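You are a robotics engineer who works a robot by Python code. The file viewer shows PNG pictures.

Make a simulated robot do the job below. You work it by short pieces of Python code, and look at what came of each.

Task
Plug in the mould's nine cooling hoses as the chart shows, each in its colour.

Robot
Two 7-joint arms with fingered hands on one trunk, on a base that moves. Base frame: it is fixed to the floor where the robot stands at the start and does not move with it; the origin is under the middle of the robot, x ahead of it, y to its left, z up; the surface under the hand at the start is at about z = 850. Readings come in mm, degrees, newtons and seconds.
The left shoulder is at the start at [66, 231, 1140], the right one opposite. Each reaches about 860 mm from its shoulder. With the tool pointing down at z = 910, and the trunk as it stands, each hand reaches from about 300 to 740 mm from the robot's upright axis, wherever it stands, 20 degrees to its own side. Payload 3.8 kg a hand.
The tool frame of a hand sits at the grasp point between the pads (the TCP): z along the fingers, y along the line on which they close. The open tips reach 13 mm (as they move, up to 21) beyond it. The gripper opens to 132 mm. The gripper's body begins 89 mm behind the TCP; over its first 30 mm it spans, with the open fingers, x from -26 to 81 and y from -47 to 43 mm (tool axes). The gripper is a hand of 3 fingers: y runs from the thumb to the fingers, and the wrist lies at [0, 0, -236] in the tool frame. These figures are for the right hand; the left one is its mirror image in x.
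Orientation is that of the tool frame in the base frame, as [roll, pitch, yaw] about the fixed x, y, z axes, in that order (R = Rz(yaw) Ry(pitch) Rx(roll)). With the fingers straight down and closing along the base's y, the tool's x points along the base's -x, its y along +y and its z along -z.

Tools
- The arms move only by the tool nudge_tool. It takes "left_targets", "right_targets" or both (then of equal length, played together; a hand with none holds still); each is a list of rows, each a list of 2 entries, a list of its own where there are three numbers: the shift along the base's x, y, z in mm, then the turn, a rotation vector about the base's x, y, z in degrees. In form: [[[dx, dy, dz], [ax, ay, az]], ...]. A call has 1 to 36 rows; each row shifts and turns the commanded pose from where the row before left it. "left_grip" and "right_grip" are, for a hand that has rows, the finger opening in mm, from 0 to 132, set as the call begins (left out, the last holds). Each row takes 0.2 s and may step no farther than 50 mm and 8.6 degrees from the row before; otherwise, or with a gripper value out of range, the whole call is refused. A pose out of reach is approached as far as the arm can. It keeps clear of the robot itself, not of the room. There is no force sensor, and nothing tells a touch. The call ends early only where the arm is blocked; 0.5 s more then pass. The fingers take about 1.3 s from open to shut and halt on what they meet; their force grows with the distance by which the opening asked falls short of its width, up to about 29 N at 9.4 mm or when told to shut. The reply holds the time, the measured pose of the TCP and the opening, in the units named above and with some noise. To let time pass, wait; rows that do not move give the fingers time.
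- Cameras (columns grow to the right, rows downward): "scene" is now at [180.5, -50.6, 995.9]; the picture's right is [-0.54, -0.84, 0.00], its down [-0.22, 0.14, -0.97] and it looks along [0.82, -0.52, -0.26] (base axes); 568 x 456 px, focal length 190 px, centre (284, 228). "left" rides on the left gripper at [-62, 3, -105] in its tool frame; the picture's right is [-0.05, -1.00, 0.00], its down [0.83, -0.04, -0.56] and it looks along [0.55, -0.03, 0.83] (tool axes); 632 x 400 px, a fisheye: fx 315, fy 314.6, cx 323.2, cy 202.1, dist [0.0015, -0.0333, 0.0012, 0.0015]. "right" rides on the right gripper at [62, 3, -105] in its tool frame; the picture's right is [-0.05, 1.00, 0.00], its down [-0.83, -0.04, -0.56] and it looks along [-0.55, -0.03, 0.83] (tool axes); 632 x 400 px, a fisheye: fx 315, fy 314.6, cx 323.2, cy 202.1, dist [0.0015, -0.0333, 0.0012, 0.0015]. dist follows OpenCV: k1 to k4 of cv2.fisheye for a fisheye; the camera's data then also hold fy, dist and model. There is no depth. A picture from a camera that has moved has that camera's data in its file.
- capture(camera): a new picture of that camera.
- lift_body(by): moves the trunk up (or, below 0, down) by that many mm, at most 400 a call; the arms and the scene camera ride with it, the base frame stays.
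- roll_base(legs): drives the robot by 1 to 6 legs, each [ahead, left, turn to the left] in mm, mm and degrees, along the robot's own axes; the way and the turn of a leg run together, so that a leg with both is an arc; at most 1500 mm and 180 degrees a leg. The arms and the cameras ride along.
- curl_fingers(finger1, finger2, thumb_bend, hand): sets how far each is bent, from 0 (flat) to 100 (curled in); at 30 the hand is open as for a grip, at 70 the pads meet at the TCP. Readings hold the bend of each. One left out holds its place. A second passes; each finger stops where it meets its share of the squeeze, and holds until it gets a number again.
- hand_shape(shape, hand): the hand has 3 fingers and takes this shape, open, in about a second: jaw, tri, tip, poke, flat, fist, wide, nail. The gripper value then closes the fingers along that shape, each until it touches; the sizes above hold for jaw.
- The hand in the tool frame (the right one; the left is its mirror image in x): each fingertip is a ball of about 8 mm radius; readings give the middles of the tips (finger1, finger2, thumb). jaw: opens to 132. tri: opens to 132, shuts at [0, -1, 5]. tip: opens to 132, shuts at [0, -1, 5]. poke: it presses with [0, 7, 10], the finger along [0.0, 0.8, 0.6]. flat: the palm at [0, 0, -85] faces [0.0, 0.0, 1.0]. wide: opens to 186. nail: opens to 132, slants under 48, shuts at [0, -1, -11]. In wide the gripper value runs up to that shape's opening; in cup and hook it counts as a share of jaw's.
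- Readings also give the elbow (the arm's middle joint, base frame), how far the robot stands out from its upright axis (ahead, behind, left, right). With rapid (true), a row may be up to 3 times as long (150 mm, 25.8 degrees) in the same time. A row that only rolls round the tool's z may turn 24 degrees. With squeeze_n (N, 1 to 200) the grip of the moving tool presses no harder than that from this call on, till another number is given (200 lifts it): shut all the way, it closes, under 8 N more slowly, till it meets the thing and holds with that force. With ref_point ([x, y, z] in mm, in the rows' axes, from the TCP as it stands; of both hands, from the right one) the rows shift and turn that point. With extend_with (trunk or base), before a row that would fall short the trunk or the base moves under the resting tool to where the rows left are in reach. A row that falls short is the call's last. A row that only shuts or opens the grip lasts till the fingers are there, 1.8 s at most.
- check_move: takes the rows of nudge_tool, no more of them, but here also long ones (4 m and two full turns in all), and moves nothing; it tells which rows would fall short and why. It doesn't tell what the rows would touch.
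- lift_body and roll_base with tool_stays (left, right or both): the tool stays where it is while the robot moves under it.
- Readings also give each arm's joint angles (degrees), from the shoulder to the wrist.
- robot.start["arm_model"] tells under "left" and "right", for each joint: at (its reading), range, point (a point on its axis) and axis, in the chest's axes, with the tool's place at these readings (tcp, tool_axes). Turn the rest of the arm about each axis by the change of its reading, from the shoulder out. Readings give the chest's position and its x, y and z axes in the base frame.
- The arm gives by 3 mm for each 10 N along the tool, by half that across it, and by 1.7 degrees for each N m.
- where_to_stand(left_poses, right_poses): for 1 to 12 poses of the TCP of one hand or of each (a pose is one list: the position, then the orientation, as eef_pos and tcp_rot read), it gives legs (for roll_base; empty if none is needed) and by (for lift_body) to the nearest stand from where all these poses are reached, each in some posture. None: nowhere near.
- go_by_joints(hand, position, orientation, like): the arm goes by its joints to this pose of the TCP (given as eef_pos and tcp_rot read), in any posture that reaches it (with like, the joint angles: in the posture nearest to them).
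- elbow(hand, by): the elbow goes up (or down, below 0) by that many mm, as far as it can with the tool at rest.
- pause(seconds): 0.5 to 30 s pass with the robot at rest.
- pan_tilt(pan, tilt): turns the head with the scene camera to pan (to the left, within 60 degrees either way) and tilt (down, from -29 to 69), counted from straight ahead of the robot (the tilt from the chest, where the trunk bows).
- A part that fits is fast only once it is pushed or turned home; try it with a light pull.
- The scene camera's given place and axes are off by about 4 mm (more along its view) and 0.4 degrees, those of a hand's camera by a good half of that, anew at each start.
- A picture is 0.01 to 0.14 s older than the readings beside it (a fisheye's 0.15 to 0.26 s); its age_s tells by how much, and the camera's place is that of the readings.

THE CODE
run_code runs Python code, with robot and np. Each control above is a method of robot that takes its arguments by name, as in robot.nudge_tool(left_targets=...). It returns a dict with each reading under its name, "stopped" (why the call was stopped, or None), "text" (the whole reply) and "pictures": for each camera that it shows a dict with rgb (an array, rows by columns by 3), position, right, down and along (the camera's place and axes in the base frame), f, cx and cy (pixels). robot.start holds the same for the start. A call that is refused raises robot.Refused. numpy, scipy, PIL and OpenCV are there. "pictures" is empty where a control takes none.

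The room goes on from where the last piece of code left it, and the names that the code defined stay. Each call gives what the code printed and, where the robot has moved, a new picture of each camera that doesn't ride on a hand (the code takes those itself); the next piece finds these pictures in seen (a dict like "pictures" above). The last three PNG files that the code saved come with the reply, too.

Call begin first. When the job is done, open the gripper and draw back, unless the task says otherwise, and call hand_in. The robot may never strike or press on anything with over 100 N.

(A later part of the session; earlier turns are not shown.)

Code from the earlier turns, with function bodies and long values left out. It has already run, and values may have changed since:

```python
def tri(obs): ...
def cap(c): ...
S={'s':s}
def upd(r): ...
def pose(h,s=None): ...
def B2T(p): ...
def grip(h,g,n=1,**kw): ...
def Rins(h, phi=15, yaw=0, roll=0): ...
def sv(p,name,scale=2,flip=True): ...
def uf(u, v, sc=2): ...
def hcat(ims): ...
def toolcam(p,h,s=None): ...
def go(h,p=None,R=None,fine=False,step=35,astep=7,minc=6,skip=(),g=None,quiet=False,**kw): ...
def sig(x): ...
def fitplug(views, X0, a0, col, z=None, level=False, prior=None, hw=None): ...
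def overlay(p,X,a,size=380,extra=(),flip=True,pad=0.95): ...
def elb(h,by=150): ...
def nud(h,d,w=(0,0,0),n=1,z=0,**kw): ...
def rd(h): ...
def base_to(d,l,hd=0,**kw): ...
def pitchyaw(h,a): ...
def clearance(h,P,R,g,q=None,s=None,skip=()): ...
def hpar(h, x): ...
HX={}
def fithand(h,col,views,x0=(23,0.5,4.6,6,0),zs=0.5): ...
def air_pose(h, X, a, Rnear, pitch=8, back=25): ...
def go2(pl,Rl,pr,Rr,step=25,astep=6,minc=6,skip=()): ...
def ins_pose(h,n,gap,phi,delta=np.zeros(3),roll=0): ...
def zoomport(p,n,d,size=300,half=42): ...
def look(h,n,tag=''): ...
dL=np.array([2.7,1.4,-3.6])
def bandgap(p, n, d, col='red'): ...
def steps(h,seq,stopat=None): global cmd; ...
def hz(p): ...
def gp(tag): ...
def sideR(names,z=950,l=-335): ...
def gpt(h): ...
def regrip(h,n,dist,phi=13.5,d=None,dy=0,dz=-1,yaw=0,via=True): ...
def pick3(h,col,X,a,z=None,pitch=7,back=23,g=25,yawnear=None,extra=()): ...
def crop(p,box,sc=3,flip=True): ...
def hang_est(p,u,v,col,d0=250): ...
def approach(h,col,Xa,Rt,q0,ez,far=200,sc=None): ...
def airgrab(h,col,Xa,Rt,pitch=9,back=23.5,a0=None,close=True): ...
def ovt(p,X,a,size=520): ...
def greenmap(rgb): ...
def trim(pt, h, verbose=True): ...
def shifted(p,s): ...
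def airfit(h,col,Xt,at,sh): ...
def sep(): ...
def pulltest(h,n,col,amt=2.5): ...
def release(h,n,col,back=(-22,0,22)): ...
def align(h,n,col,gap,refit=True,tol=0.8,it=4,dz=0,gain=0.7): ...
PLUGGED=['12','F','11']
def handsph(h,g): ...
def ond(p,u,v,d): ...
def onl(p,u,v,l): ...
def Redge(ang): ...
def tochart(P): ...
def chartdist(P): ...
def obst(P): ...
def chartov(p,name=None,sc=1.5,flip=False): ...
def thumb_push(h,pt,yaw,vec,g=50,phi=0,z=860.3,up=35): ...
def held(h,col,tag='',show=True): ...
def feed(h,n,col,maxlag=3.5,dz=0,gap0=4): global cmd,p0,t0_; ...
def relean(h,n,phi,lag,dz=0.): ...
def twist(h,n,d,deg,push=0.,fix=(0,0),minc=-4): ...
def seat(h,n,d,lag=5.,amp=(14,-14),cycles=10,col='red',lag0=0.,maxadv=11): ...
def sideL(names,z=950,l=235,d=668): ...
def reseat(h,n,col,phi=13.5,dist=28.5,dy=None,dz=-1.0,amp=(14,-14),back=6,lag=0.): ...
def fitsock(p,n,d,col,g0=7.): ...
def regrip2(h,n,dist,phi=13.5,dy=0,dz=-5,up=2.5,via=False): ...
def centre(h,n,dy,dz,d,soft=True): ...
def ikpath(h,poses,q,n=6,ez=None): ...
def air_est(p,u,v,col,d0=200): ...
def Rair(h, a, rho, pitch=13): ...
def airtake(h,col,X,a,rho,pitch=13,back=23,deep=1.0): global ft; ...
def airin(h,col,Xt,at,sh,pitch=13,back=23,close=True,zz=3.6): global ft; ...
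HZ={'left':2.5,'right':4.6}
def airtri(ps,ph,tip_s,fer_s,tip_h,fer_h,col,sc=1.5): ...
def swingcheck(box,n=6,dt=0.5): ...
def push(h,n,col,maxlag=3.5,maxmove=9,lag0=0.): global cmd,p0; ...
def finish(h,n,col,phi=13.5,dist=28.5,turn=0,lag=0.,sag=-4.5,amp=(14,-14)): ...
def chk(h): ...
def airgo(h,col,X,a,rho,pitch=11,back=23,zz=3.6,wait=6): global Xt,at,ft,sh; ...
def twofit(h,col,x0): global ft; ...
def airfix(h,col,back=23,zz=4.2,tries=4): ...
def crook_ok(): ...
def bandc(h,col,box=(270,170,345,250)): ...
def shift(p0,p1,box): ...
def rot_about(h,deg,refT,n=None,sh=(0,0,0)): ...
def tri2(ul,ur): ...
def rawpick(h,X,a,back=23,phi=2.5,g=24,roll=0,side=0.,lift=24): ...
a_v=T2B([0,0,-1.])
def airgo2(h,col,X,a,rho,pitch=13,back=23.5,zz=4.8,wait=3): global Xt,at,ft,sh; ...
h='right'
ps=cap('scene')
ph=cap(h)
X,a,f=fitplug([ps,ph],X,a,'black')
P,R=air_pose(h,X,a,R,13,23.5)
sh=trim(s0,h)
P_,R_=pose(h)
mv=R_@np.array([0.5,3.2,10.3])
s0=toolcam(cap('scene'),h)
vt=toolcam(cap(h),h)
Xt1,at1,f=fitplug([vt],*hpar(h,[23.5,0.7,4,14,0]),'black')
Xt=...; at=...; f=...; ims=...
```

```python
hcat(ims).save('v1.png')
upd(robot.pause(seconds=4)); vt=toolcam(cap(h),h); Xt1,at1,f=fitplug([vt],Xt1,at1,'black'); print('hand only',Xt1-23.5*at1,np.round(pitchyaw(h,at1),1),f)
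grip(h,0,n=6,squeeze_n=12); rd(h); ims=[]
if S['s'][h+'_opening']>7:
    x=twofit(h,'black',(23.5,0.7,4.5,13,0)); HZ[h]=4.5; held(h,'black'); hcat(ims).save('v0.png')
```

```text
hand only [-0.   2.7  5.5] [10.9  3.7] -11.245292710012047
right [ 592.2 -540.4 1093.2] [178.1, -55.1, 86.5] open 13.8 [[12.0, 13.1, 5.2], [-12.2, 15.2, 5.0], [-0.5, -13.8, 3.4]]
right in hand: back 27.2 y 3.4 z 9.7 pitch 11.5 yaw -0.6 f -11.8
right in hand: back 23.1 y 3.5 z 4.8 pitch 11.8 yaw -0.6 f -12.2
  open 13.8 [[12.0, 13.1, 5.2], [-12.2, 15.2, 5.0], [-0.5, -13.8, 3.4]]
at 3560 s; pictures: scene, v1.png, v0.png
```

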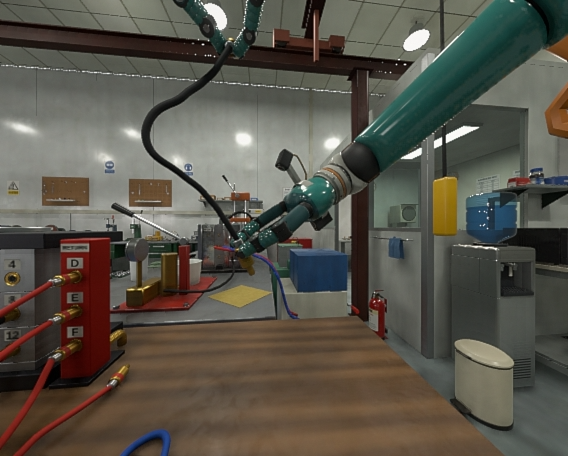

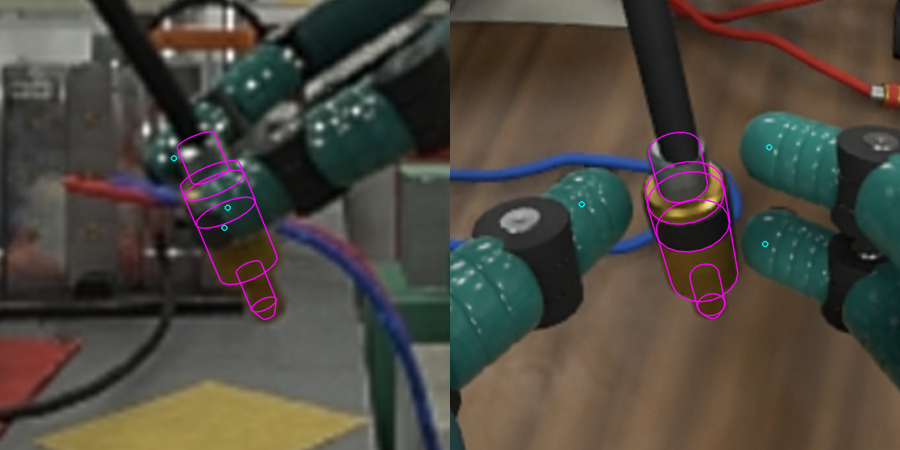

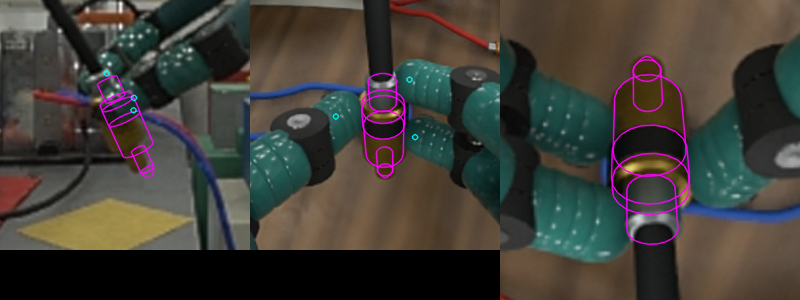

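```python
grip(h,0,n=4,squeeze_n=200); ims=[]
held(h,'black'); upd(robot.pause(seconds=4)); held(h,'black')
go2(np.array([595,-470,1290.]),Rins('left',38,-8),np.array([600,-650,1170.]),Rins('right',-10,5,20),step=12,astep=4)
elb('right',100)
go2(np.array([600,-460,1250.]),Rins('left',24,-10),np.array([600,-640,1270.]),Rins('right',20,10),step=14,astep=4)
held('left','black'); held('right','black'); hcat(ims).save('v0.png')
```

```text
right in hand: back 23.4 y 4.1 z 4.9 pitch 13.2 yaw -1.2 f -10.7
  open 13.5 [[12.1, 12.5, 4.6], [-12.1, 14.8, 5.4], [-0.1, -11.9, 3.4]]
right in hand: back 23.3 y 4.2 z 4.9 pitch 13.3 yaw -1.5 f -10.5
  open 13.6 [[12.1, 12.5, 4.6], [-12.1, 14.8, 5.4], [-0.1, -11.9, 3.4]]
left T [ 597.3 -469.9 1290. ] q [144  63 -96 106 -76  74 156] open 11.6 clr (122.2, 'other mj', 'dj')
right T [ 598.1 -648.8 1173.2] q [ 135   48 -122   73  -20   82  113] open 13.6 clr (122.2, 'other dj', 'mj')
right elbow [ 368.4 -832.5 1439.6] q [ 142   42 -139   73   -6   80  103] None
left T [ 600.1 -461.1 1250.5] q [138  60 -96  98 -67  78 145] open 11.6 clr (75.8, 'other mj', 'mj')
right T [ 596.7 -639.8 1270.2] q [ 161   47 -130   89  -37   66  124] open 13.6 clr (75.8, 'other mj', 'mj')
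left in hand: back 23.5 y -1.7 z 5.3 pitch 26.4 yaw -2.3 f -6.2
  open 11.6 [[-11.9, 12.4, 4.5], [11.7, 12.6, 5.1], [-0.1, -12.8, 3.0]]
right in hand: back 23.9 y 3.0 z 5.0 pitch 15.3 yaw -4.8 f -9.9
  open 13.6 [[11.9, 14.1, 5.0], [-12.1, 14.8, 5.4], [0.2, -11.7, 1.5]]
at 3575 s; pictures: scene, v0.png
```

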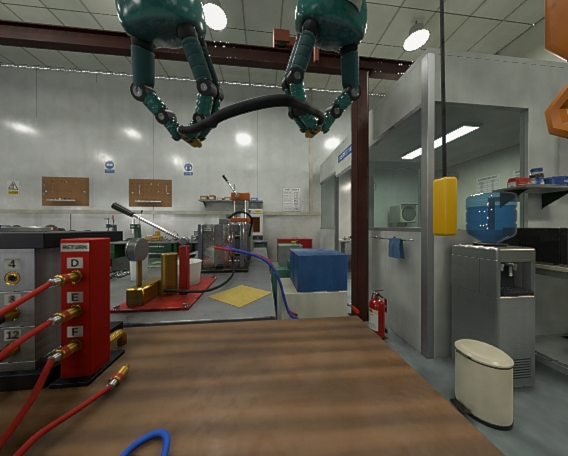

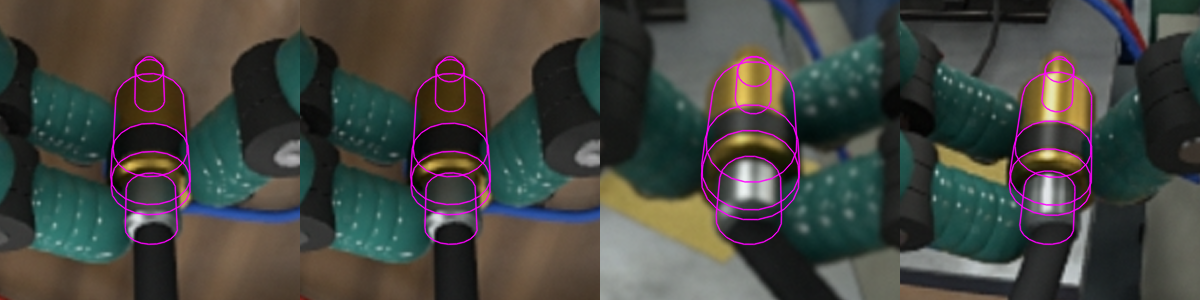

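```python
HX['left']=np.array([24,-1.3,5,21,-3.5])
base_to(136,-85,0); chk('left'); chk('right')
go2(np.array([630,0,1170.]),Rins('left',20,-6),np.array([630,-180,1190.]),Rins('right',17,8),step=14,astep=4)
elb('left',100); elb('right',100)
go2(np.array([632,-15,1060.]),Rins('left',19,0),np.array([622,-180,1100.]),Rins('right',14,10),step=12,astep=4)
elb('left',100); elb('right',100)
ims=[]; held('left','black'); held('right','black'); hcat(ims).save('v0.png'); chartov(cap('scene'),sc=1).save('c.png')
```

```text
base [139.9 -93.   -1.7] None
left T [ 628.7   -0.4 1177.1] q [ 133   59 -101  101  -70   73  150] open 11.6 clr (74.1, 'other mj', 'mj')
right T [ 629.  -179.6 1196.4] q [ 149   47 -122   91  -48   64  133] open 13.6 clr (74.1, 'other mj', 'mj')
left elbow [ 315.9  178.  1496. ] q [ 158   45 -141  100  -40   49  131] None
right elbow [ 303.1 -321.4 1500.7] q [ 161   34 -146   90  -21   53  114] None
left T [ 632.8  -13.3 1060. ] q [ 148   42 -136  106  -58   41  156] open 11.3 clr (43.8, 'top', 'dj')
right T [ 622.4 -181.2 1101.6] q [ 152   40 -136   99  -39   47  128] open 13.5 clr (52.4, 'top', 'tip')
left elbow [ 373.8  132.6 1461.5] q [ 151   35 -144  105  -46   35  148] None
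right elbow [ 352.1 -344.4 1467.1] q [ 151   37 -140   98  -33   44  123] None
left in hand: back 16.6 y -1.2 z 5.7 pitch 37.5 yaw -0.1 f -0.5
  open 11.3 [[-11.9, 12.4, 4.5], [11.9, 11.5, 4.0], [0.3, -11.7, 1.7]]
right in hand: back 21.9 y 4.2 z 5.1 pitch 15.7 yaw -4.6 f -10.5
  open 13.5 [[11.9, 14.1, 5.0], [-12.1, 14.8, 5.4], [-0.6, -10.9, 2.0]]
at 3591 s; pictures: scene, v0.png, c.png
```

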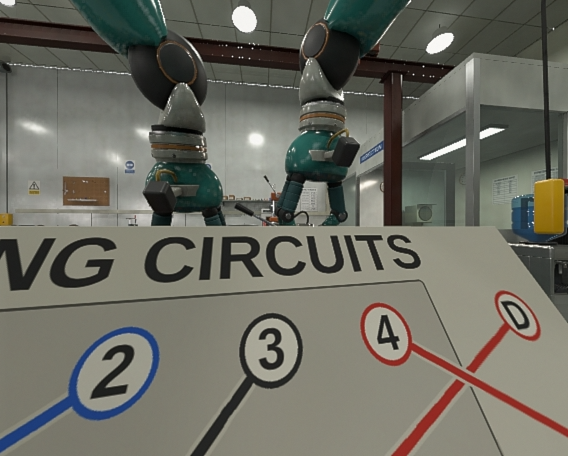

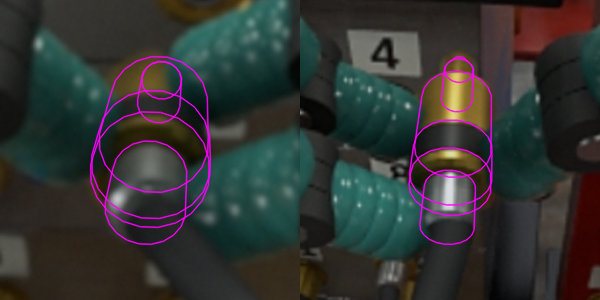

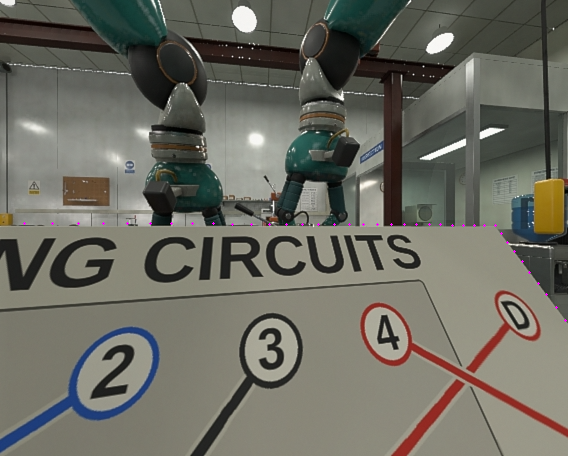

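```python
p=cap('left'); v=dict(p); v['rgb']=np.clip(255*(v['rgb']/255.)**0.65*1.2,0,255).astype(np.uint8); vt=toolcam(v,'left')
ims=[crop(v,(255,150,355,270),4)]
for x in [(24,-0.5,4,38,-3),(24,-0.5,3,45,-3),(24,-0.5,3,52,-3)]:
    Xh,ah=hpar('left',np.array(x,float)); ims.append(overlay(vt,Xh,ah,480,pad=1.0))
hcat(ims).save('v0.png'); rd('left')
```

```text
left [ 632.7  -12.9 1053.7] [180.0, -18.5, -20.6] open 11.3 [[-11.9, 12.4, 4.5], [11.9, 11.5, 4.0], [0.3, -11.7, 1.7]]
at 3591 s; pictures: v0.png
```

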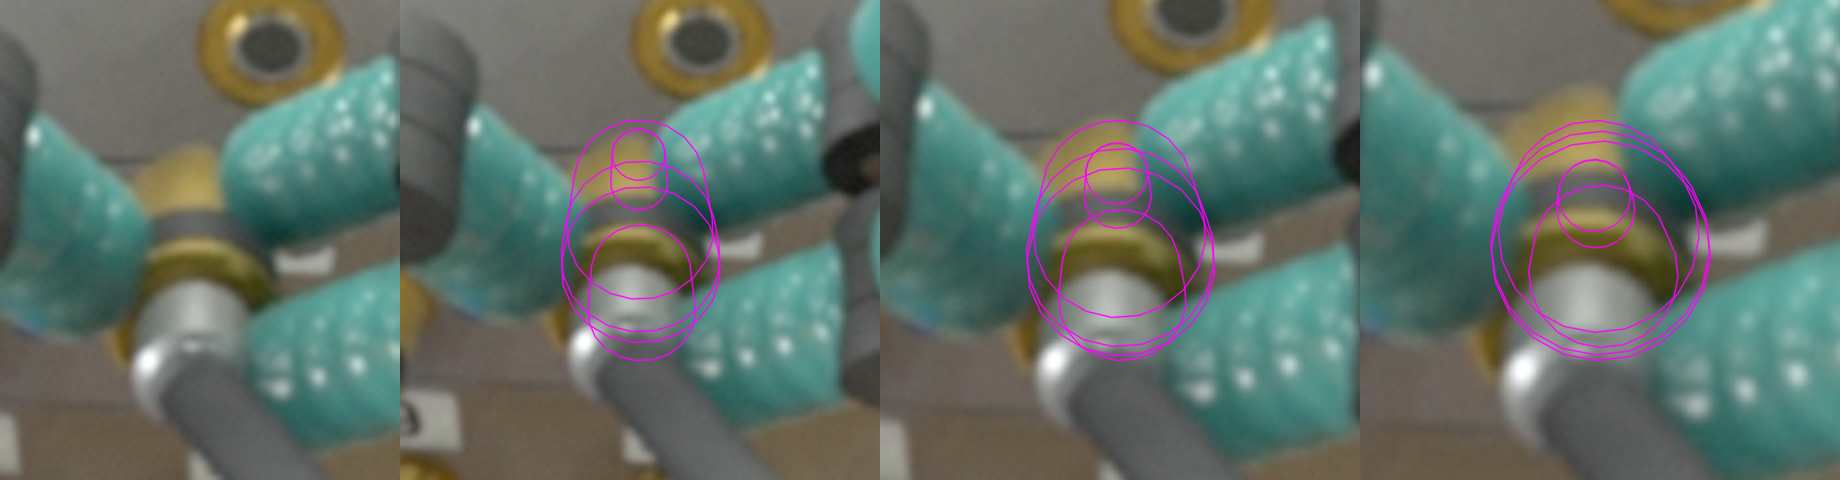

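```python
ims=[]
for x in [(23,-1.8,6,27,-4),(22,-1.8,6,31,-4),(20,-1.8,4,31,-4)]:
    Xh,ah=hpar('left',np.array(x,float)); ims.append(overlay(vt,Xh,ah,480,pad=0.85))
HZ['left']=5.5; Xh,ah=fithand('left','black',[vt],x0=(22,-1.8,5.5,30,-4)); ims.append(overlay(vt,Xh,ah,480,pad=0.85))
hcat(ims).save('v0.png')
```

```text
left in hand: back 14.5 y -0.4 z 5.6 pitch 40.2 yaw 2.2 f -5.8
at 3591 s; pictures: v0.png
```

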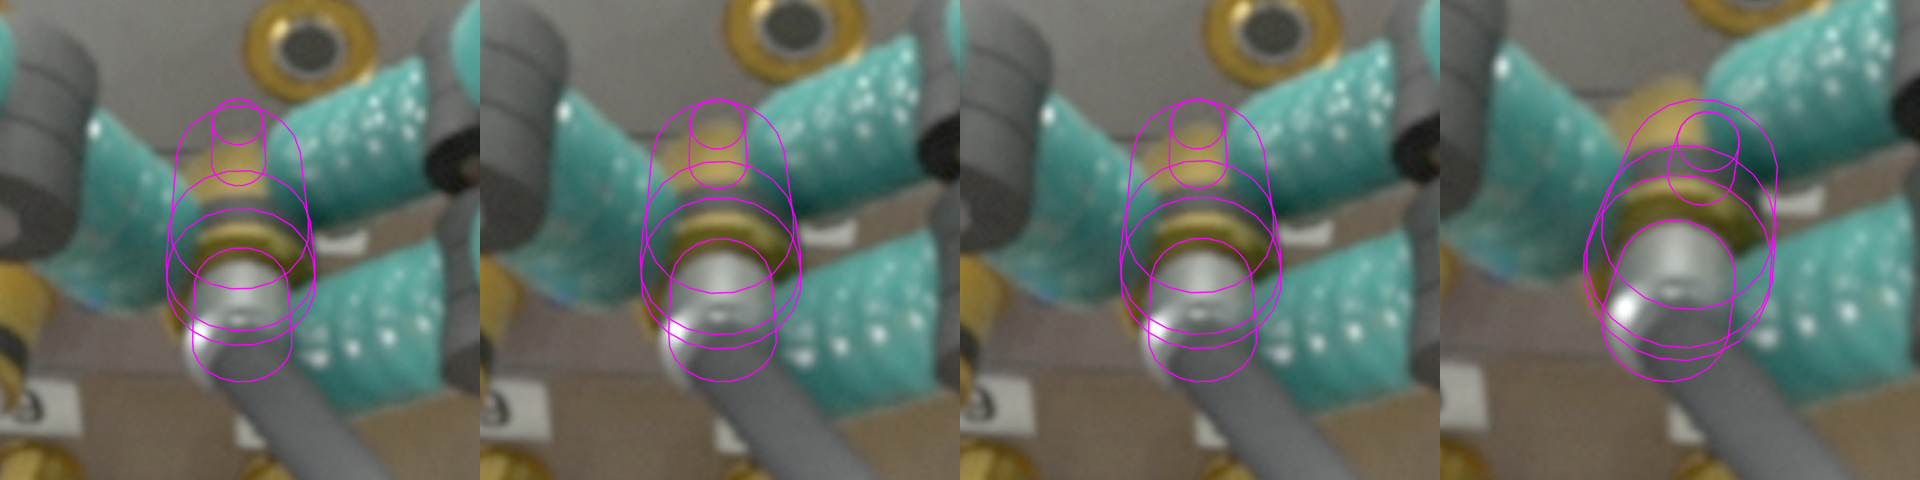

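```python
h='left'
go(h,np.array([648,-13,1140.]),step=20,quiet=True); go(h,np.array([668,-13,1136.]),step=10,fine=True); chk(h)
def shot(h):
    p=cap(h); v=dict(p); v['rgb']=np.clip(255*(v['rgb']/255.)**0.75*1.1,0,255).astype(np.uint8); return crop(v,(255,140,355,270),3)
ims=[shot(h)]
for i in range(4):
    nud(h,[0,0,-4],n=2,z=2); rd(h); ims.append(shot(h))
    if S['s'][h+'_opening']<8: break
hcat(ims).save('v0.png')
```

```text
left T [ 667.8  -13.4 1137.1] err [-0.2 -0.4  1.1] ang 0.1 q [ 146   45 -128   92  -52   56  144] open 11.6 clr (18.2, 'top', 'tip') path 17.1
left [ 667.5  -14.  1133.9] [180.0, -18.5, -20.6] open 11.6 [[-11.9, 12.4, 4.5], [11.9, 11.5, 4.0], [0.3, -11.7, 1.7]]
left [ 666.3  -13.3 1131.4] [180.0, -18.6, -20.6] open 11.7 [[-11.3, 13.1, 5.7], [11.9, 11.5, 4.0], [-0.5, -10.8, 1.5]]
left [ 665.9  -12.9 1127.5] [-180.0, -18.8, -20.8] open 11.9 [[-11.3, 13.1, 5.7], [11.9, 11.5, 4.0], [-0.3, -11.5, 1.3]]
left [ 666.7  -13.4 1122. ] [-179.9, -18.6, -20.7] open 6.2 [[-12.4, 6.7, 3.5], [11.7, 6.7, 3.7], [0.0, -8.0, 2.4]]
at 3602 s; pictures: scene, v0.png
```

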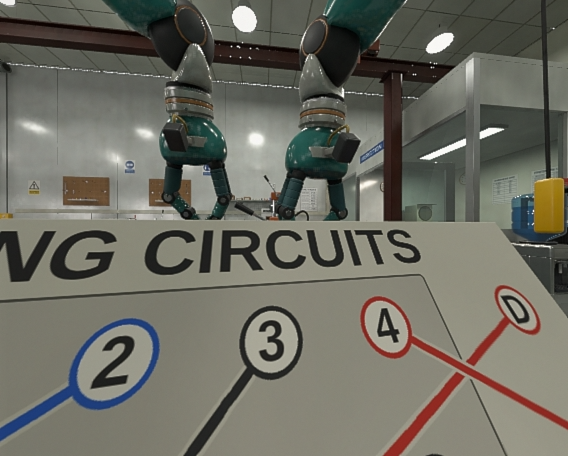

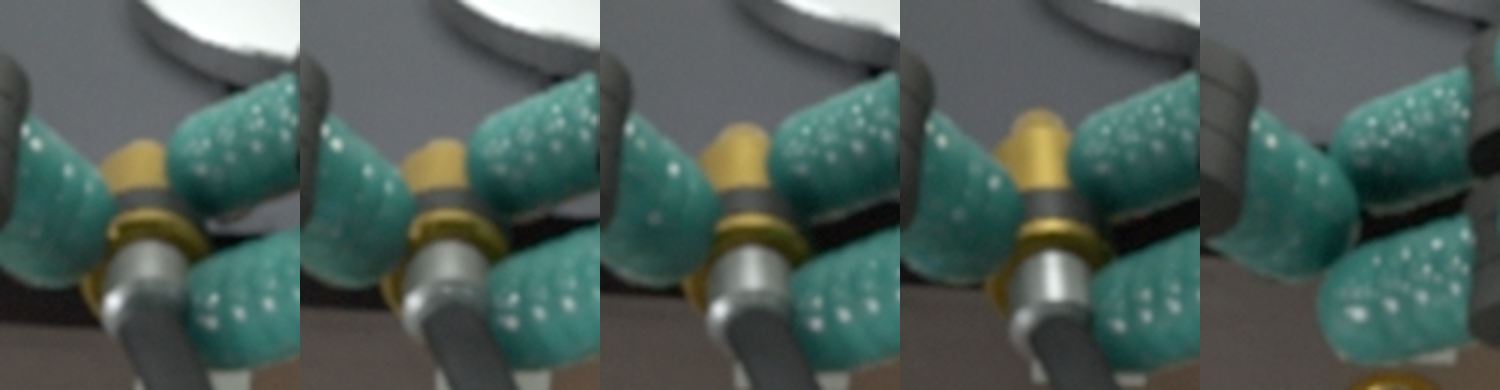

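```python
chk('right'); go('left',np.array([600,20,1160.]),Rins('left',-5,-10,-15),g=100); upd(robot.pause(seconds=0.5)); sv(cap('left'),'l.png',1.5); sv(cap('right'),'r.png',1.2); rd('right')
```

```text
left T [ 600.4   19.4 1157.7] err [ 0.4 -0.6 -2.3] ang 0.3 q [ 137   58 -118   85  -33   78  118] open 98.2 clr (79.6, 'top', 'tip') path 19.1
right [ 622.8 -180.9 1096. ] [179.7, 13.4, 169.6] open 13.5 [[11.9, 14.1, 5.0], [-12.1, 14.8, 5.4], [-0.2, -11.7, 2.5]]
at 3606 s; pictures: scene, l.png, r.png
```

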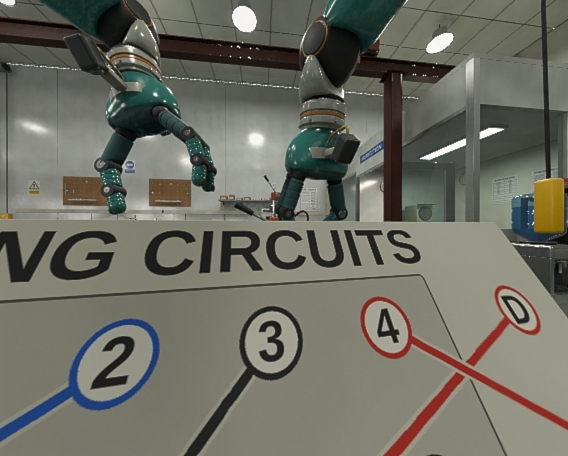

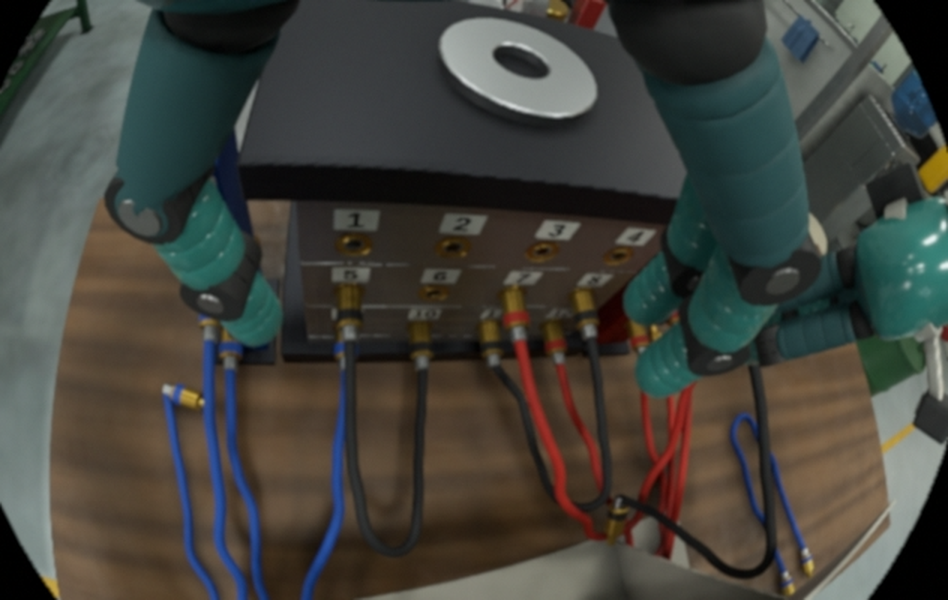

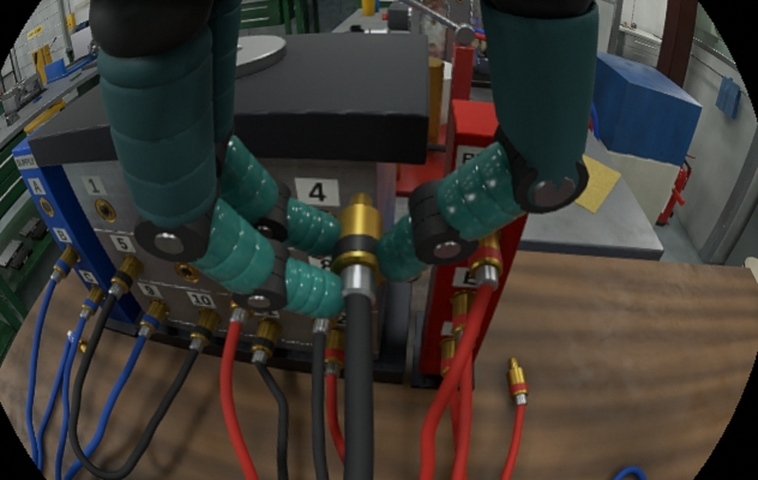

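```python
go('left',np.array([590,120,1260.]),Rins('left',5,0),g=32)
go('right',np.array([640,-185,1230.]),Rins('right',25,10),step=12); chk('right')
go('right',np.array([630,-195,1420.]),Rins('right',50,10),step=14); chk('right')
upd(robot.pause(seconds=0.5)); ps=cap('scene'); sv(ps,'s.png',1,flip=False)
```

```text
left T [ 589.7  122.1 1261.9] err [-0.3  2.1  1.9] ang 0.5 q [ 150   68 -117   87  -48   93  130] open 33.8 clr (163.2, 'top', 'tip') path 86.9
right T [ 637.2 -186.3 1237.3] err [-2.8 -1.3  7.3] ang 0.3 q [ 156   51 -123   93  -50   61  133] open 13.5 clr (123.2, 'top', 'tip') path 49.8
right T [ 631.4 -194.6 1416.6] err [ 1.4  0.4 -3.4] ang 0.1 q [154  61 -99  91 -74  71 141] open 13.5 clr (225.5, 'other wrist', 'mj') path 144.8
at 3616 s; pictures: scene, s.png
```

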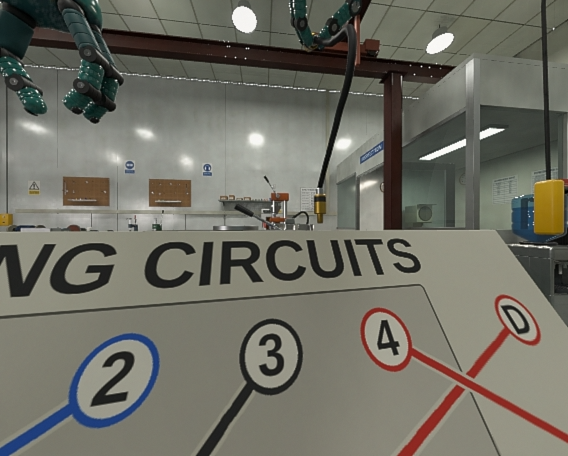

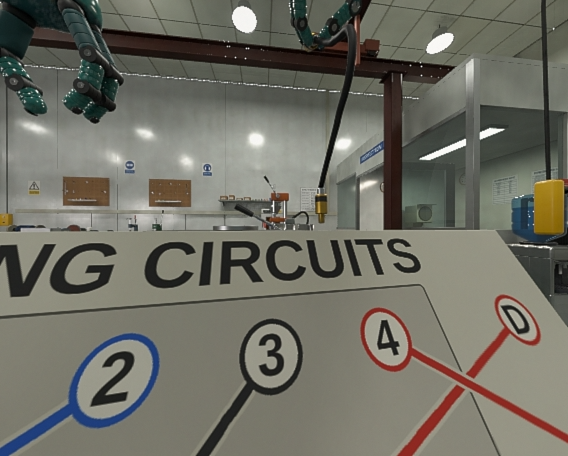

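```python
base_to(132,-545,0); chk('right')
go('right',np.array([612,-625,1315.]),Rins('right',42,8),step=8,astep=3)
Rl=Rair('left',a_v,-62,11)
go('left',np.array([600,-440,1140.]),Rins('left',-22,-5,-25),g=32,step=25); elb('left',120)
go('left',np.array([600,-530,1085.]),Rl,step=14,astep=5); elb('left',100); chk('right')
upd(robot.pause(seconds=5)); ps=cap('scene'); ph=cap('left'); sv(ph,'l.png',1.5); crop(ps,(260,230,360,320),6,flip=False).save('s.png'); ims=[]; held('right','black'); hcat(ims).save('v0.png')
```

```text
base [ 138.  -554.     0.2] None
right T [ 612.4 -624.2 1314.7] err [ 0.4  0.8 -0.3] ang 0.2 q [ 152   60 -103  103  -75   68  154] open 13.5 clr (200.8, 'other mj', 'mj') path 200.7
left T [ 598.9 -443.7 1142.6] err [-1.1 -3.7  2.6] ang 0.3 q [ 121   49 -108   65  -24   95  112] open 31.5 clr (151.2, 'red', 'mj') path 138.4
left elbow [ 412.  -275.2 1401. ] q [ 134   40 -140   64    0   91   96] None
left T [ 600.6 -527.2 1084.6] err [ 0.6  2.8 -0.4] ang 0.1 q [ 104   43 -120   64   25   85  152] open 31.5 clr (23.4, 'red', 'wrist') path 25.9
left elbow [ 464.1 -261.4 1288.2] q [ 112   37 -140   63   42   91  142] None
right in hand: back 22.0 y 5.3 z 5.0 pitch 17.0 yaw -3.6 f -5.3
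  open 13.5 [[11.9, 14.1, 5.0], [-12.1, 14.8, 5.4], [0.5, -10.7, 2.5]]
at 3642 s; pictures: scene, l.png, s.png, v0.png
```

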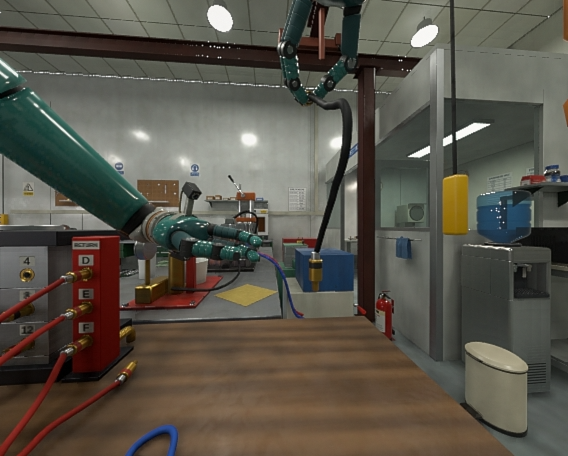

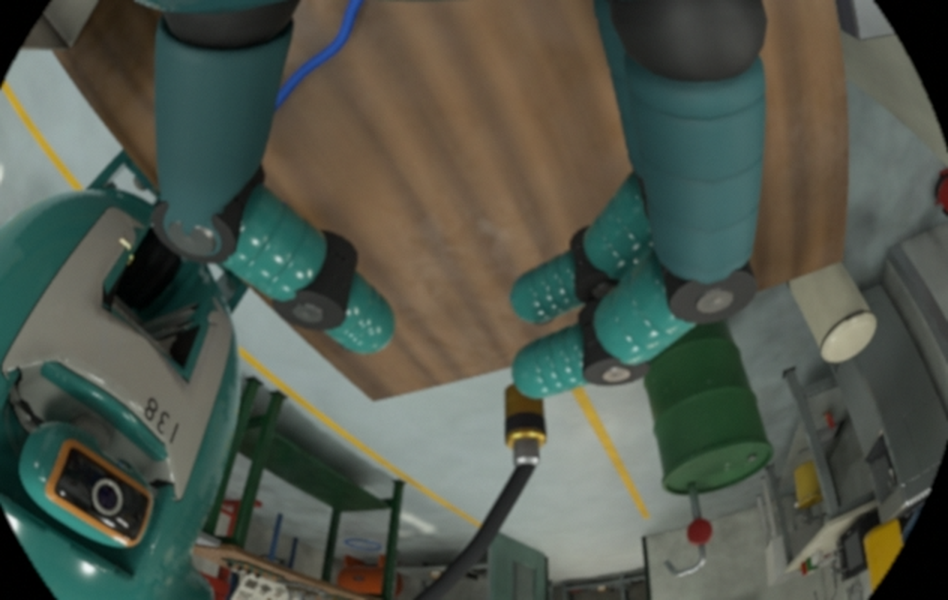

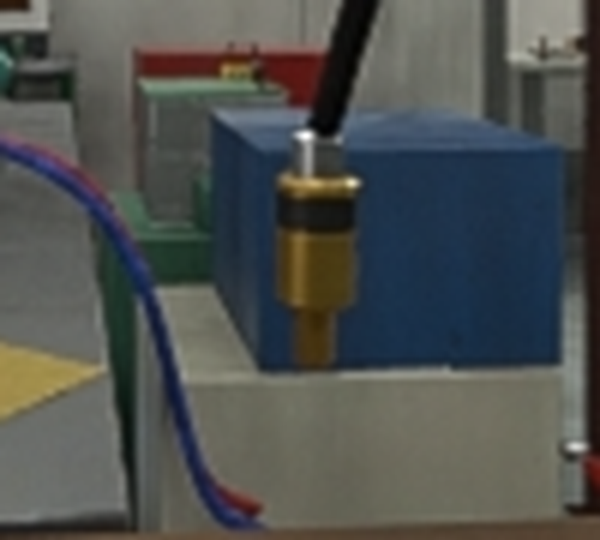

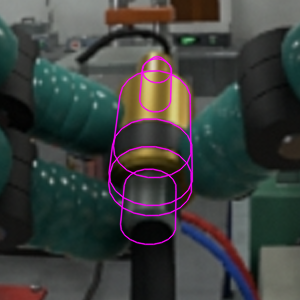

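```python
X,e=tri([(ps,260+318/6,230+136/6),(ph,*uf(526,460,1.5))]); print(B2T(X),e)
a=a_v.copy(); X=X+35*a
x=airgo2('left','black',X,a,-62,pitch=10.5,back=23.5,zz=4.4); chk('right')
```

```text
[ 582.4 -618.7 1082.1] [1.0, 2.1]
left T [ 601.8 -583.5 1076.9] err [ 1.1  0.9 -0.9] ang 0.2 q [ 108   34 -127   61   35   84  148] open 31.5 clr (68.2, 'red', 'fore') path 29.5
trim 0.75 -0.75 0.63
tool [22.7  1.8 45.3] [10.7 -1.2] -11.093305244046734
off [-0.8  1.5  2.4] [11.7 -0.3] -13.8
off [ 3.5  2.  -0.1] [11.3 -0.3] -13.7
off [-0.1 -0.5  0.4] [11.2 -0.1] -12.8
NOT CLOSED
left [ 589.2 -619.5 1070. ] [-179.1, 79.5, 42.2] open 12.4 [[-12.3, 13.8, 5.0], [12.1, 15.4, 4.9], [0.2, -14.0, 3.6]]
left in hand: back 22.9 y -0.7 z 5.0 pitch 10.6 yaw -5.9 f -12.4
at 3664 s; pictures: scene, v1.png, v0.png
```

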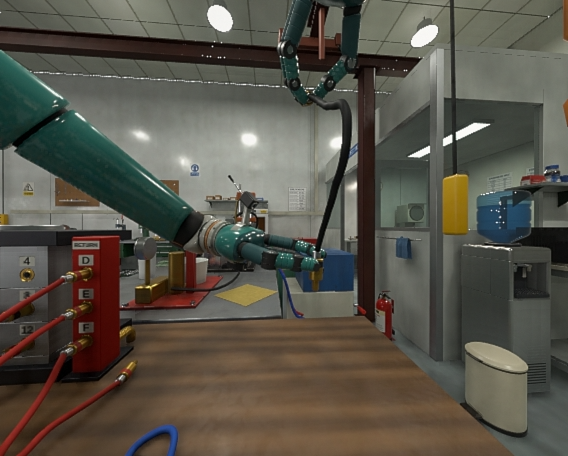

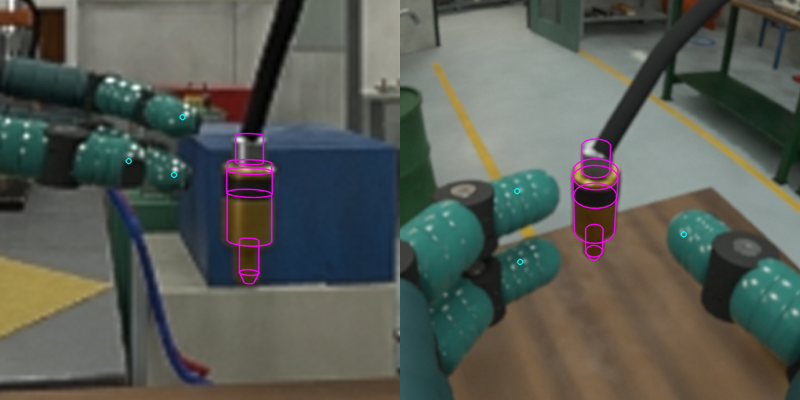

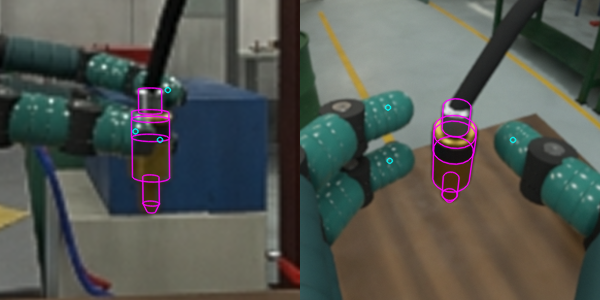

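```python
grip('left',0,n=4,squeeze_n=200); HZ['left']=5.0; HX['right']=np.array([23.3,4.0,4.9,14,-4]); ims=[]; held('left','black')
go2(np.array([595,-490,1140.]),Rins('left',-20,-5,-22),np.array([610,-655,1280.]),Rins('right',26,8),step=14,astep=5)
elb('left',120); chk('left'); chk('right')
go2(np.array([600,-470,1220.]),Rins('left',14,-10),np.array([600,-645,1270.]),Rins('right',20,10),step=16,astep=5)
base_to(136,-70,0); chk('left'); chk('right')
go2(np.array([630,5,1130.]),Rins('left',14,-4),np.array([628,-170,1190.]),Rins('right',16,8),step=16,astep=4)
elb('left',100); elb('right',100)
go2(np.array([632,-15,1050.]),Rins('left',13,0),np.array([620,-175,1120.]),Rins('right',14,10),step=14,astep=4)
elb('left',100)
held('left','black'); held('right','black'); hcat(ims).save('v0.png')
```

```text
left in hand: back 23.6 y -0.3 z 5.2 pitch 12.4 yaw -4.6 f -9.9
  open 12.9 [[-11.9, 13.5, 4.3], [12.0, 14.8, 4.9], [0.1, -12.3, 3.3]]
left T [ 594.7 -492.7 1140.9] q [ 130   40 -125   65  -11   88  109] open 12.8 clr (123.0, 'other dj', 'mj')
right T [ 607.2 -656.  1280.6] q [ 146   60 -102   95  -64   77  142] open 13.5 clr (123.0, 'other mj', 'dj')
left elbow [ 404.3 -323.2 1413.1] q [ 139   32 -146   65    8   87   96] None
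left T [ 601.  -469.2 1219.8] q [ 158   46 -130   90  -36   66  125] open 12.8 clr (78.3, 'other mj', 'px')
right T [ 600.9 -645.  1267.6] q [ 145   57 -102   91  -58   80  139] open 13.5 clr (78.3, 'other px', 'mj')
base [129.6 -60.5   0.6] None
left T [ 630.5    4.8 1131.2] q [ 144   42 -124   90  -48   60  139] open 12.8 clr (45.2, 'top', 'tip')
right T [ 628.2 -169.8 1190.7] q [ 138   57 -106   92  -61   75  139] open 13.5 clr (77.9, 'other px', 'mj')
left elbow [ 344.9  168.2 1469.6] q [ 152   34 -139   89  -31   52  128] None
right elbow [ 318.6 -341.3 1486.8] q [ 158   45 -141   92  -34   58  121] None
left T [ 632.9  -13.8 1050.8] q [ 142   33 -131   91  -45   48  145] open 12.7 clr (43.9, 'top', 'dj')
right T [ 622.8 -175.1 1116.3] q [ 150   49 -134   99  -45   53  128] open 13.4 clr (52.1, 'top', 'tip')
left elbow [ 373.   132.2 1441.1] q [ 148   26 -142   91  -30   43  134] None
left in hand: back 24.8 y -2.2 z 5.5 pitch 10.4 yaw -4.1 f -11.8
  open 12.7 [[-11.8, 13.1, 4.2], [12.0, 14.8, 4.9], [0.1, -12.3, 3.3]]
right in hand: back 21.5 y 3.7 z 4.9 pitch 15.8 yaw -5.0 f -10.7
  open 13.4 [[11.9, 14.1, 5.0], [-11.9, 13.7, 4.4], [0.5, -10.7, 2.5]]
at 3686 s; pictures: scene, v0.png
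```

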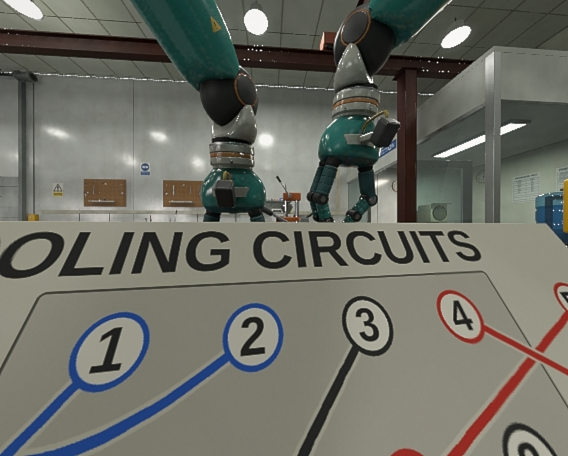

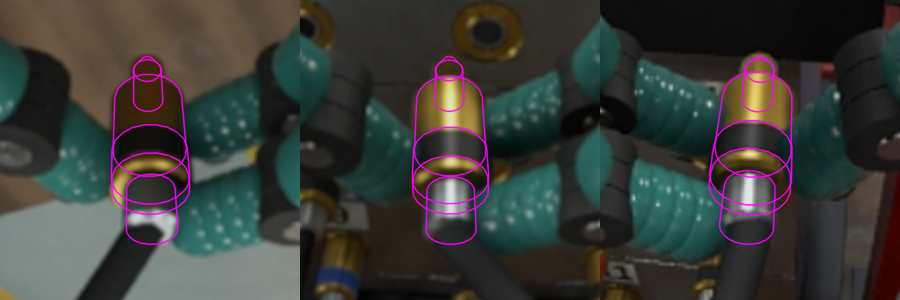

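```python
h='left'; n='6'
P,R=ins_pose(h,n,20,13.3,dL+[0,0,2]); print(P)
go2(P+[-4,0,14],R,np.array([618,-172,1075.]),Rins('right',12,12),step=12); elb(h,60); go(h,P,R,step=8,fine=True)
ims=[]; p,d=align(h,n,'black',17,refit=False,it=1,dz=2.2); ims.append(zoomport(p,n,d,300))
lag,g_,d=feed(h,n,'black',dz=2.2); hcat(ims).save('v0.png'); rd(h); chk('right')
```

```text
[643.6 -21.7 977.7]
left T [640.  -21.9 994.1] q [ 139   25 -138   91  -40   37  140] open 12.7 clr (34.7, 'plug7', 'dj')
right T [ 616.2 -171.1 1076.5] q [ 142   50 -129  101  -54   52  133] open 13.4 clr (53.8, 'other palm', 'mj')
left elbow [ 400.1  122.7 1411.4] q [ 142   23 -141   91  -35   36  136] None
left T [642.3 -19.4 978.2] err [-1.3  2.3  0.5] ang 0.2 q [ 138   24 -139   90  -40   36  139] open 12.7 clr (25.6, 'plug7', 'dj') path 23.1
 gap 17 err [-4.6  1.9 -0.3] axis [99.9  0.4  4.9] d [ 3.   2.  -3.2] 4
 gap 17 err [ 0.4 -3.  -0.8] axis [99.9  0.4  4.9] d [ 1.9  2.1 -2.5] 4
 gap 4 err [-13.   -2.8  -0.7] axis [99.9  0.4  4.9] d [ 2.4  1.9 -2.5] 4
 gap 4 err [-0.7  2.2  0.3] axis [99.9  0.4  4.9] d [ 3.   2.  -2.8] 4
 gap 4 err [ 0.6 -1.6 -0.2] axis [99.9  0.4  4.9] d [ 2.6  2.1 -3.1] 4
 gap 4 err [ 2.5 -0.2  0.4] axis [99.9  0.4  4.9] d [ 1.9  1.8 -3.3] 3
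depth/lag 0.0/0.5 3.0/-0.5 5.2/-0.7 6.4/0.0 6.6/1.9 8.7/1.8 9.7/2.8
fed grasp pt - port [-31.5   0.4  -0.2] lean 13.2 open 12.6 [[-11.8, 13.1, 4.2], [12.5, 14.5, 4.7], [0.1, -12.3, 3.3]]
bandgap 10.4 [(4.8, 'top', 'box'), (9.8, 'mould', 'tip')]
left [672.5 -20.1 977.4] [179.9, -13.2, -24.7] open 12.6 [[-11.8, 13.1, 4.2], [12.5, 14.5, 4.7], [0.1, -12.3, 3.3]]
at 3704 s; pictures: scene, v0.png
```

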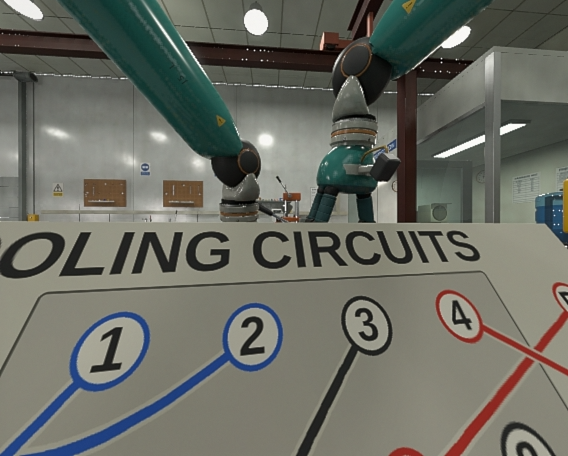

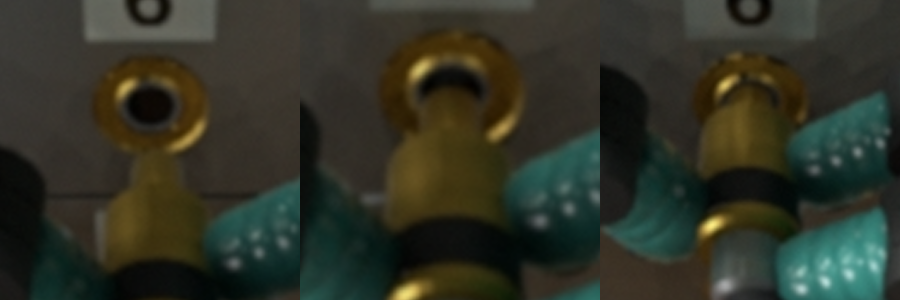

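```python
ims=[]; nud(h,[-(lag-1.5),0,0.5],n=1); rot_about(h,4.0,gpt(h),n=4); g_,p,d=look(h,n,'leaned')
adv=seat(h,n,None,col='black',maxadv=10,lag0=1.5,cycles=12)
g_,p,d=look(h,n); print('bandgap %.1f'%bandgap(p,n,d,'black'),clearance(h,*pose(h),12,S['s'][h+'_joint angles'],S['s'],('table',))[:2]); hcat(ims).save('v0.png'); chk('right')
```

```text
path (7.8, 'top', 'box', np.float64(0.33))
leaned grasp pt - port [-31.5  -2.2  -0.5] lean 17.2 open 12.6 [[-11.8, 13.1, 4.2], [12.4, 14.2, 5.3], [0.1, -12.3, 3.3]]
TROUBLE 12.7
pushed 1.6 3.9(2.2,1.3) 5.3(1.9,1.1) 5.9(0.8,2.3) 7.5(2.2,1.5) 9.6(0.3,2.3) 10.0(2.5,2.4) 10.3(1.9,4.3) end 9.4 lag 5.6
 grasp pt - port [-21.5  -2.7   2.9] lean 17.6 open 12.6 [[-12.1, 12.9, 4.7], [12.1, 13.7, 5.2], [-0.2, -10.7, 1.8]]
bandgap -1.4 [(0.9, 'mould', 'tip'), (4.6, 'top', 'box')]
at 3724 s; pictures: scene, v0.png
```

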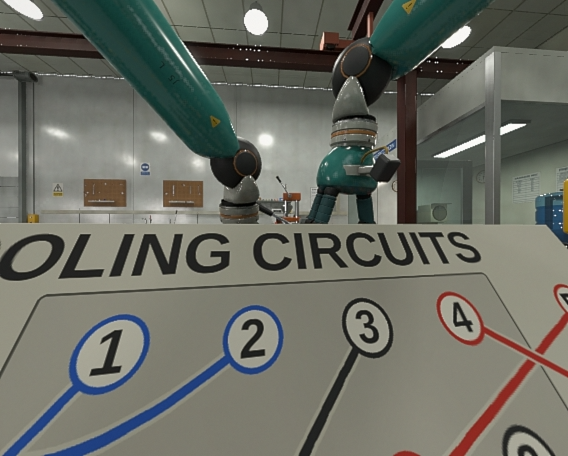

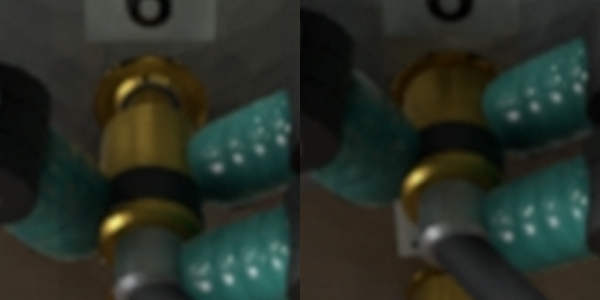

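```python
ims=[]; nud(h,[0,0,-2],n=1); pulltest(h,n,'black'); p=release(h,n,'black'); PLUGGED.append('6')
nud('left',[-12,8,50],n=3); go('left',np.array([620,130,1200.]),Rins('left',10,0),step=30)
held('right','black'); hcat(ims).save('v0.png'); sv(cap('right'),'r.png',1.5)
```

```text
pull: moved 0.1 of 2.5 bandgap -3.7
released: bandgap -1.5
left T [ 616.8  132.6 1196.8] err [-3.2  2.6 -3.2] ang 0.4 q [ 149   59 -125   90  -48   75  130] open 28.1 clr (95.9, 'top', 'tip') path 32.5
right in hand: back 22.5 y 3.7 z 5.0 pitch 14.9 yaw -5.9 f -10.9
  open 13.4 [[11.9, 14.1, 5.0], [-11.9, 13.7, 4.4], [0.5, -10.7, 2.5]]
at 3733 s; pictures: scene, v0.png, r.png
```

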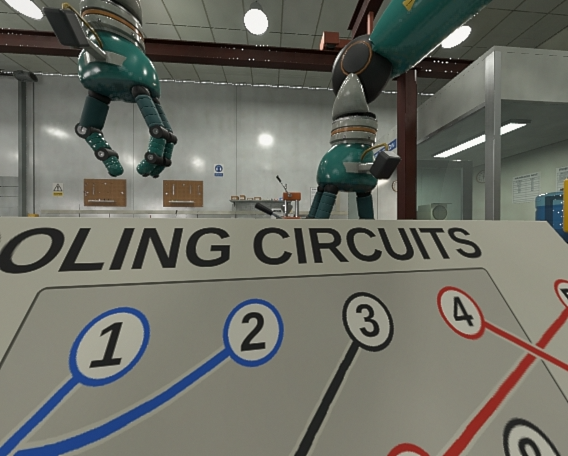

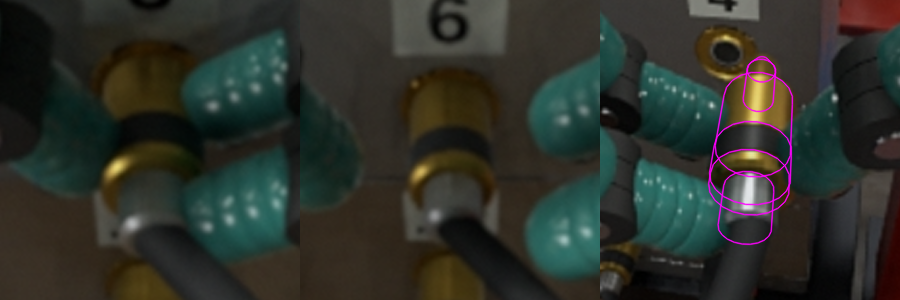

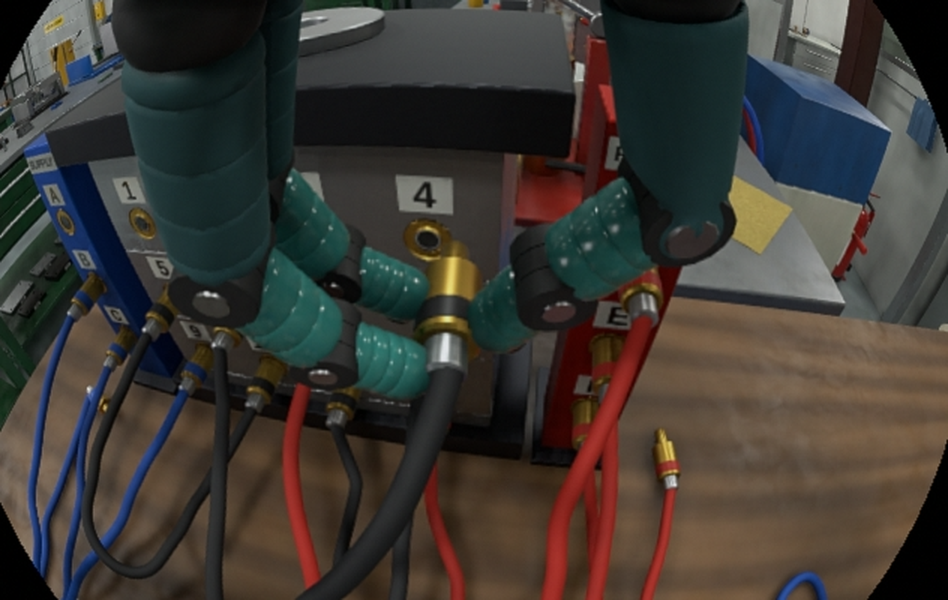

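```python
h='right'; n='3'
P,R=ins_pose(h,n,20,16.5); print(P)
go(h,P+[-8,-10,20],R,step=14); elb(h,80); go(h,P,R,step=8,fine=True)
ims=[]; held(h,'black'); p,d=align(h,n,'black',17,refit=False,it=2,dz=0.7); ims.append(zoomport(p,n,d,300))
lag,g_,d=feed(h,n,'black',dz=0.7); hcat(ims).save('v0.png'); rd(h)
```

```text
[ 643.5  -84.9 1039.7]
right T [ 636.7  -95.6 1059.4] err [ 1.2 -0.7 -0.3] ang 0.6 q [ 141   38 -127   95  -55   48  147] open 13.4 clr (42.4, 'top', 'dj') path 43.6
right elbow [ 368.2 -249.8 1449.9] q [ 148   28 -142   94  -32   38  132] None
right T [ 644.6  -84.2 1037.8] err [ 1.1  0.7 -1.9] ang 0.6 q [ 143   28 -136   92  -43   41  140] open 13.4 clr (37.9, 'mould', 'tip') path 39.1
right in hand: back 22.3 y 2.4 z 5.0 pitch 17.2 yaw -4.5 f -10.0
  open 13.4 [[11.9, 14.1, 5.0], [-11.9, 13.7, 4.4], [0.5, -10.7, 2.5]]
 gap 17 err [-1.9  1.2 -3.7] axis [100.    1.7  -1.5] d [-0.  -1.  -0.5] 1
 gap 17 err [-0.6 -1.8 -0. ] axis [100.    1.7  -1.5] d [ 0.  -0.7  0.5] 1
 gap 17 err [-0.7  0.5  2.2] axis [100.    1.7  -1.5] d [-0.   0.2 -0.7] 1
 gap 4 err [-13.7   0.5   2.3] axis [100.    1.7  -1.5] d [-0.   0.2 -0.7] 1
 gap 4 err [ 1.   0.7 -2.5] axis [100.    1.9  -1.2] d [ 0.  -1.   0.7] 1
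 gap 4 err [-0.7  1.7  0.2] axis [100.    1.9  -1.2] d [ 0.  -1.   0.2] 1
 gap 4 err [-0.1  0.6  0.2] axis [100.    1.9  -1.2] d [ 0.  -1.5  0.2] 1
depth/lag -1.6/-0.5 -0.9/0.8 0.0/1.9 1.6/2.3 1.7/3.6
fed grasp pt - port [-35.4  -2.9   3.9] lean 16.3 open 13.5 [[11.9, 14.1, 5.0], [-11.9, 13.7, 4.4], [0.5, -10.7, 2.5]]
bandgap 9.9 [(17.3, 'mould', 'tip'), (18.5, 'top', 'md')]
right [ 665.3  -84.8 1044.3] [-179.8, 16.4, 165.1] open 13.5 [[11.9, 14.1, 5.0], [-11.9, 13.7, 4.4], [0.5, -10.7, 2.5]]
at 3752 s; pictures: scene, v0.png
```

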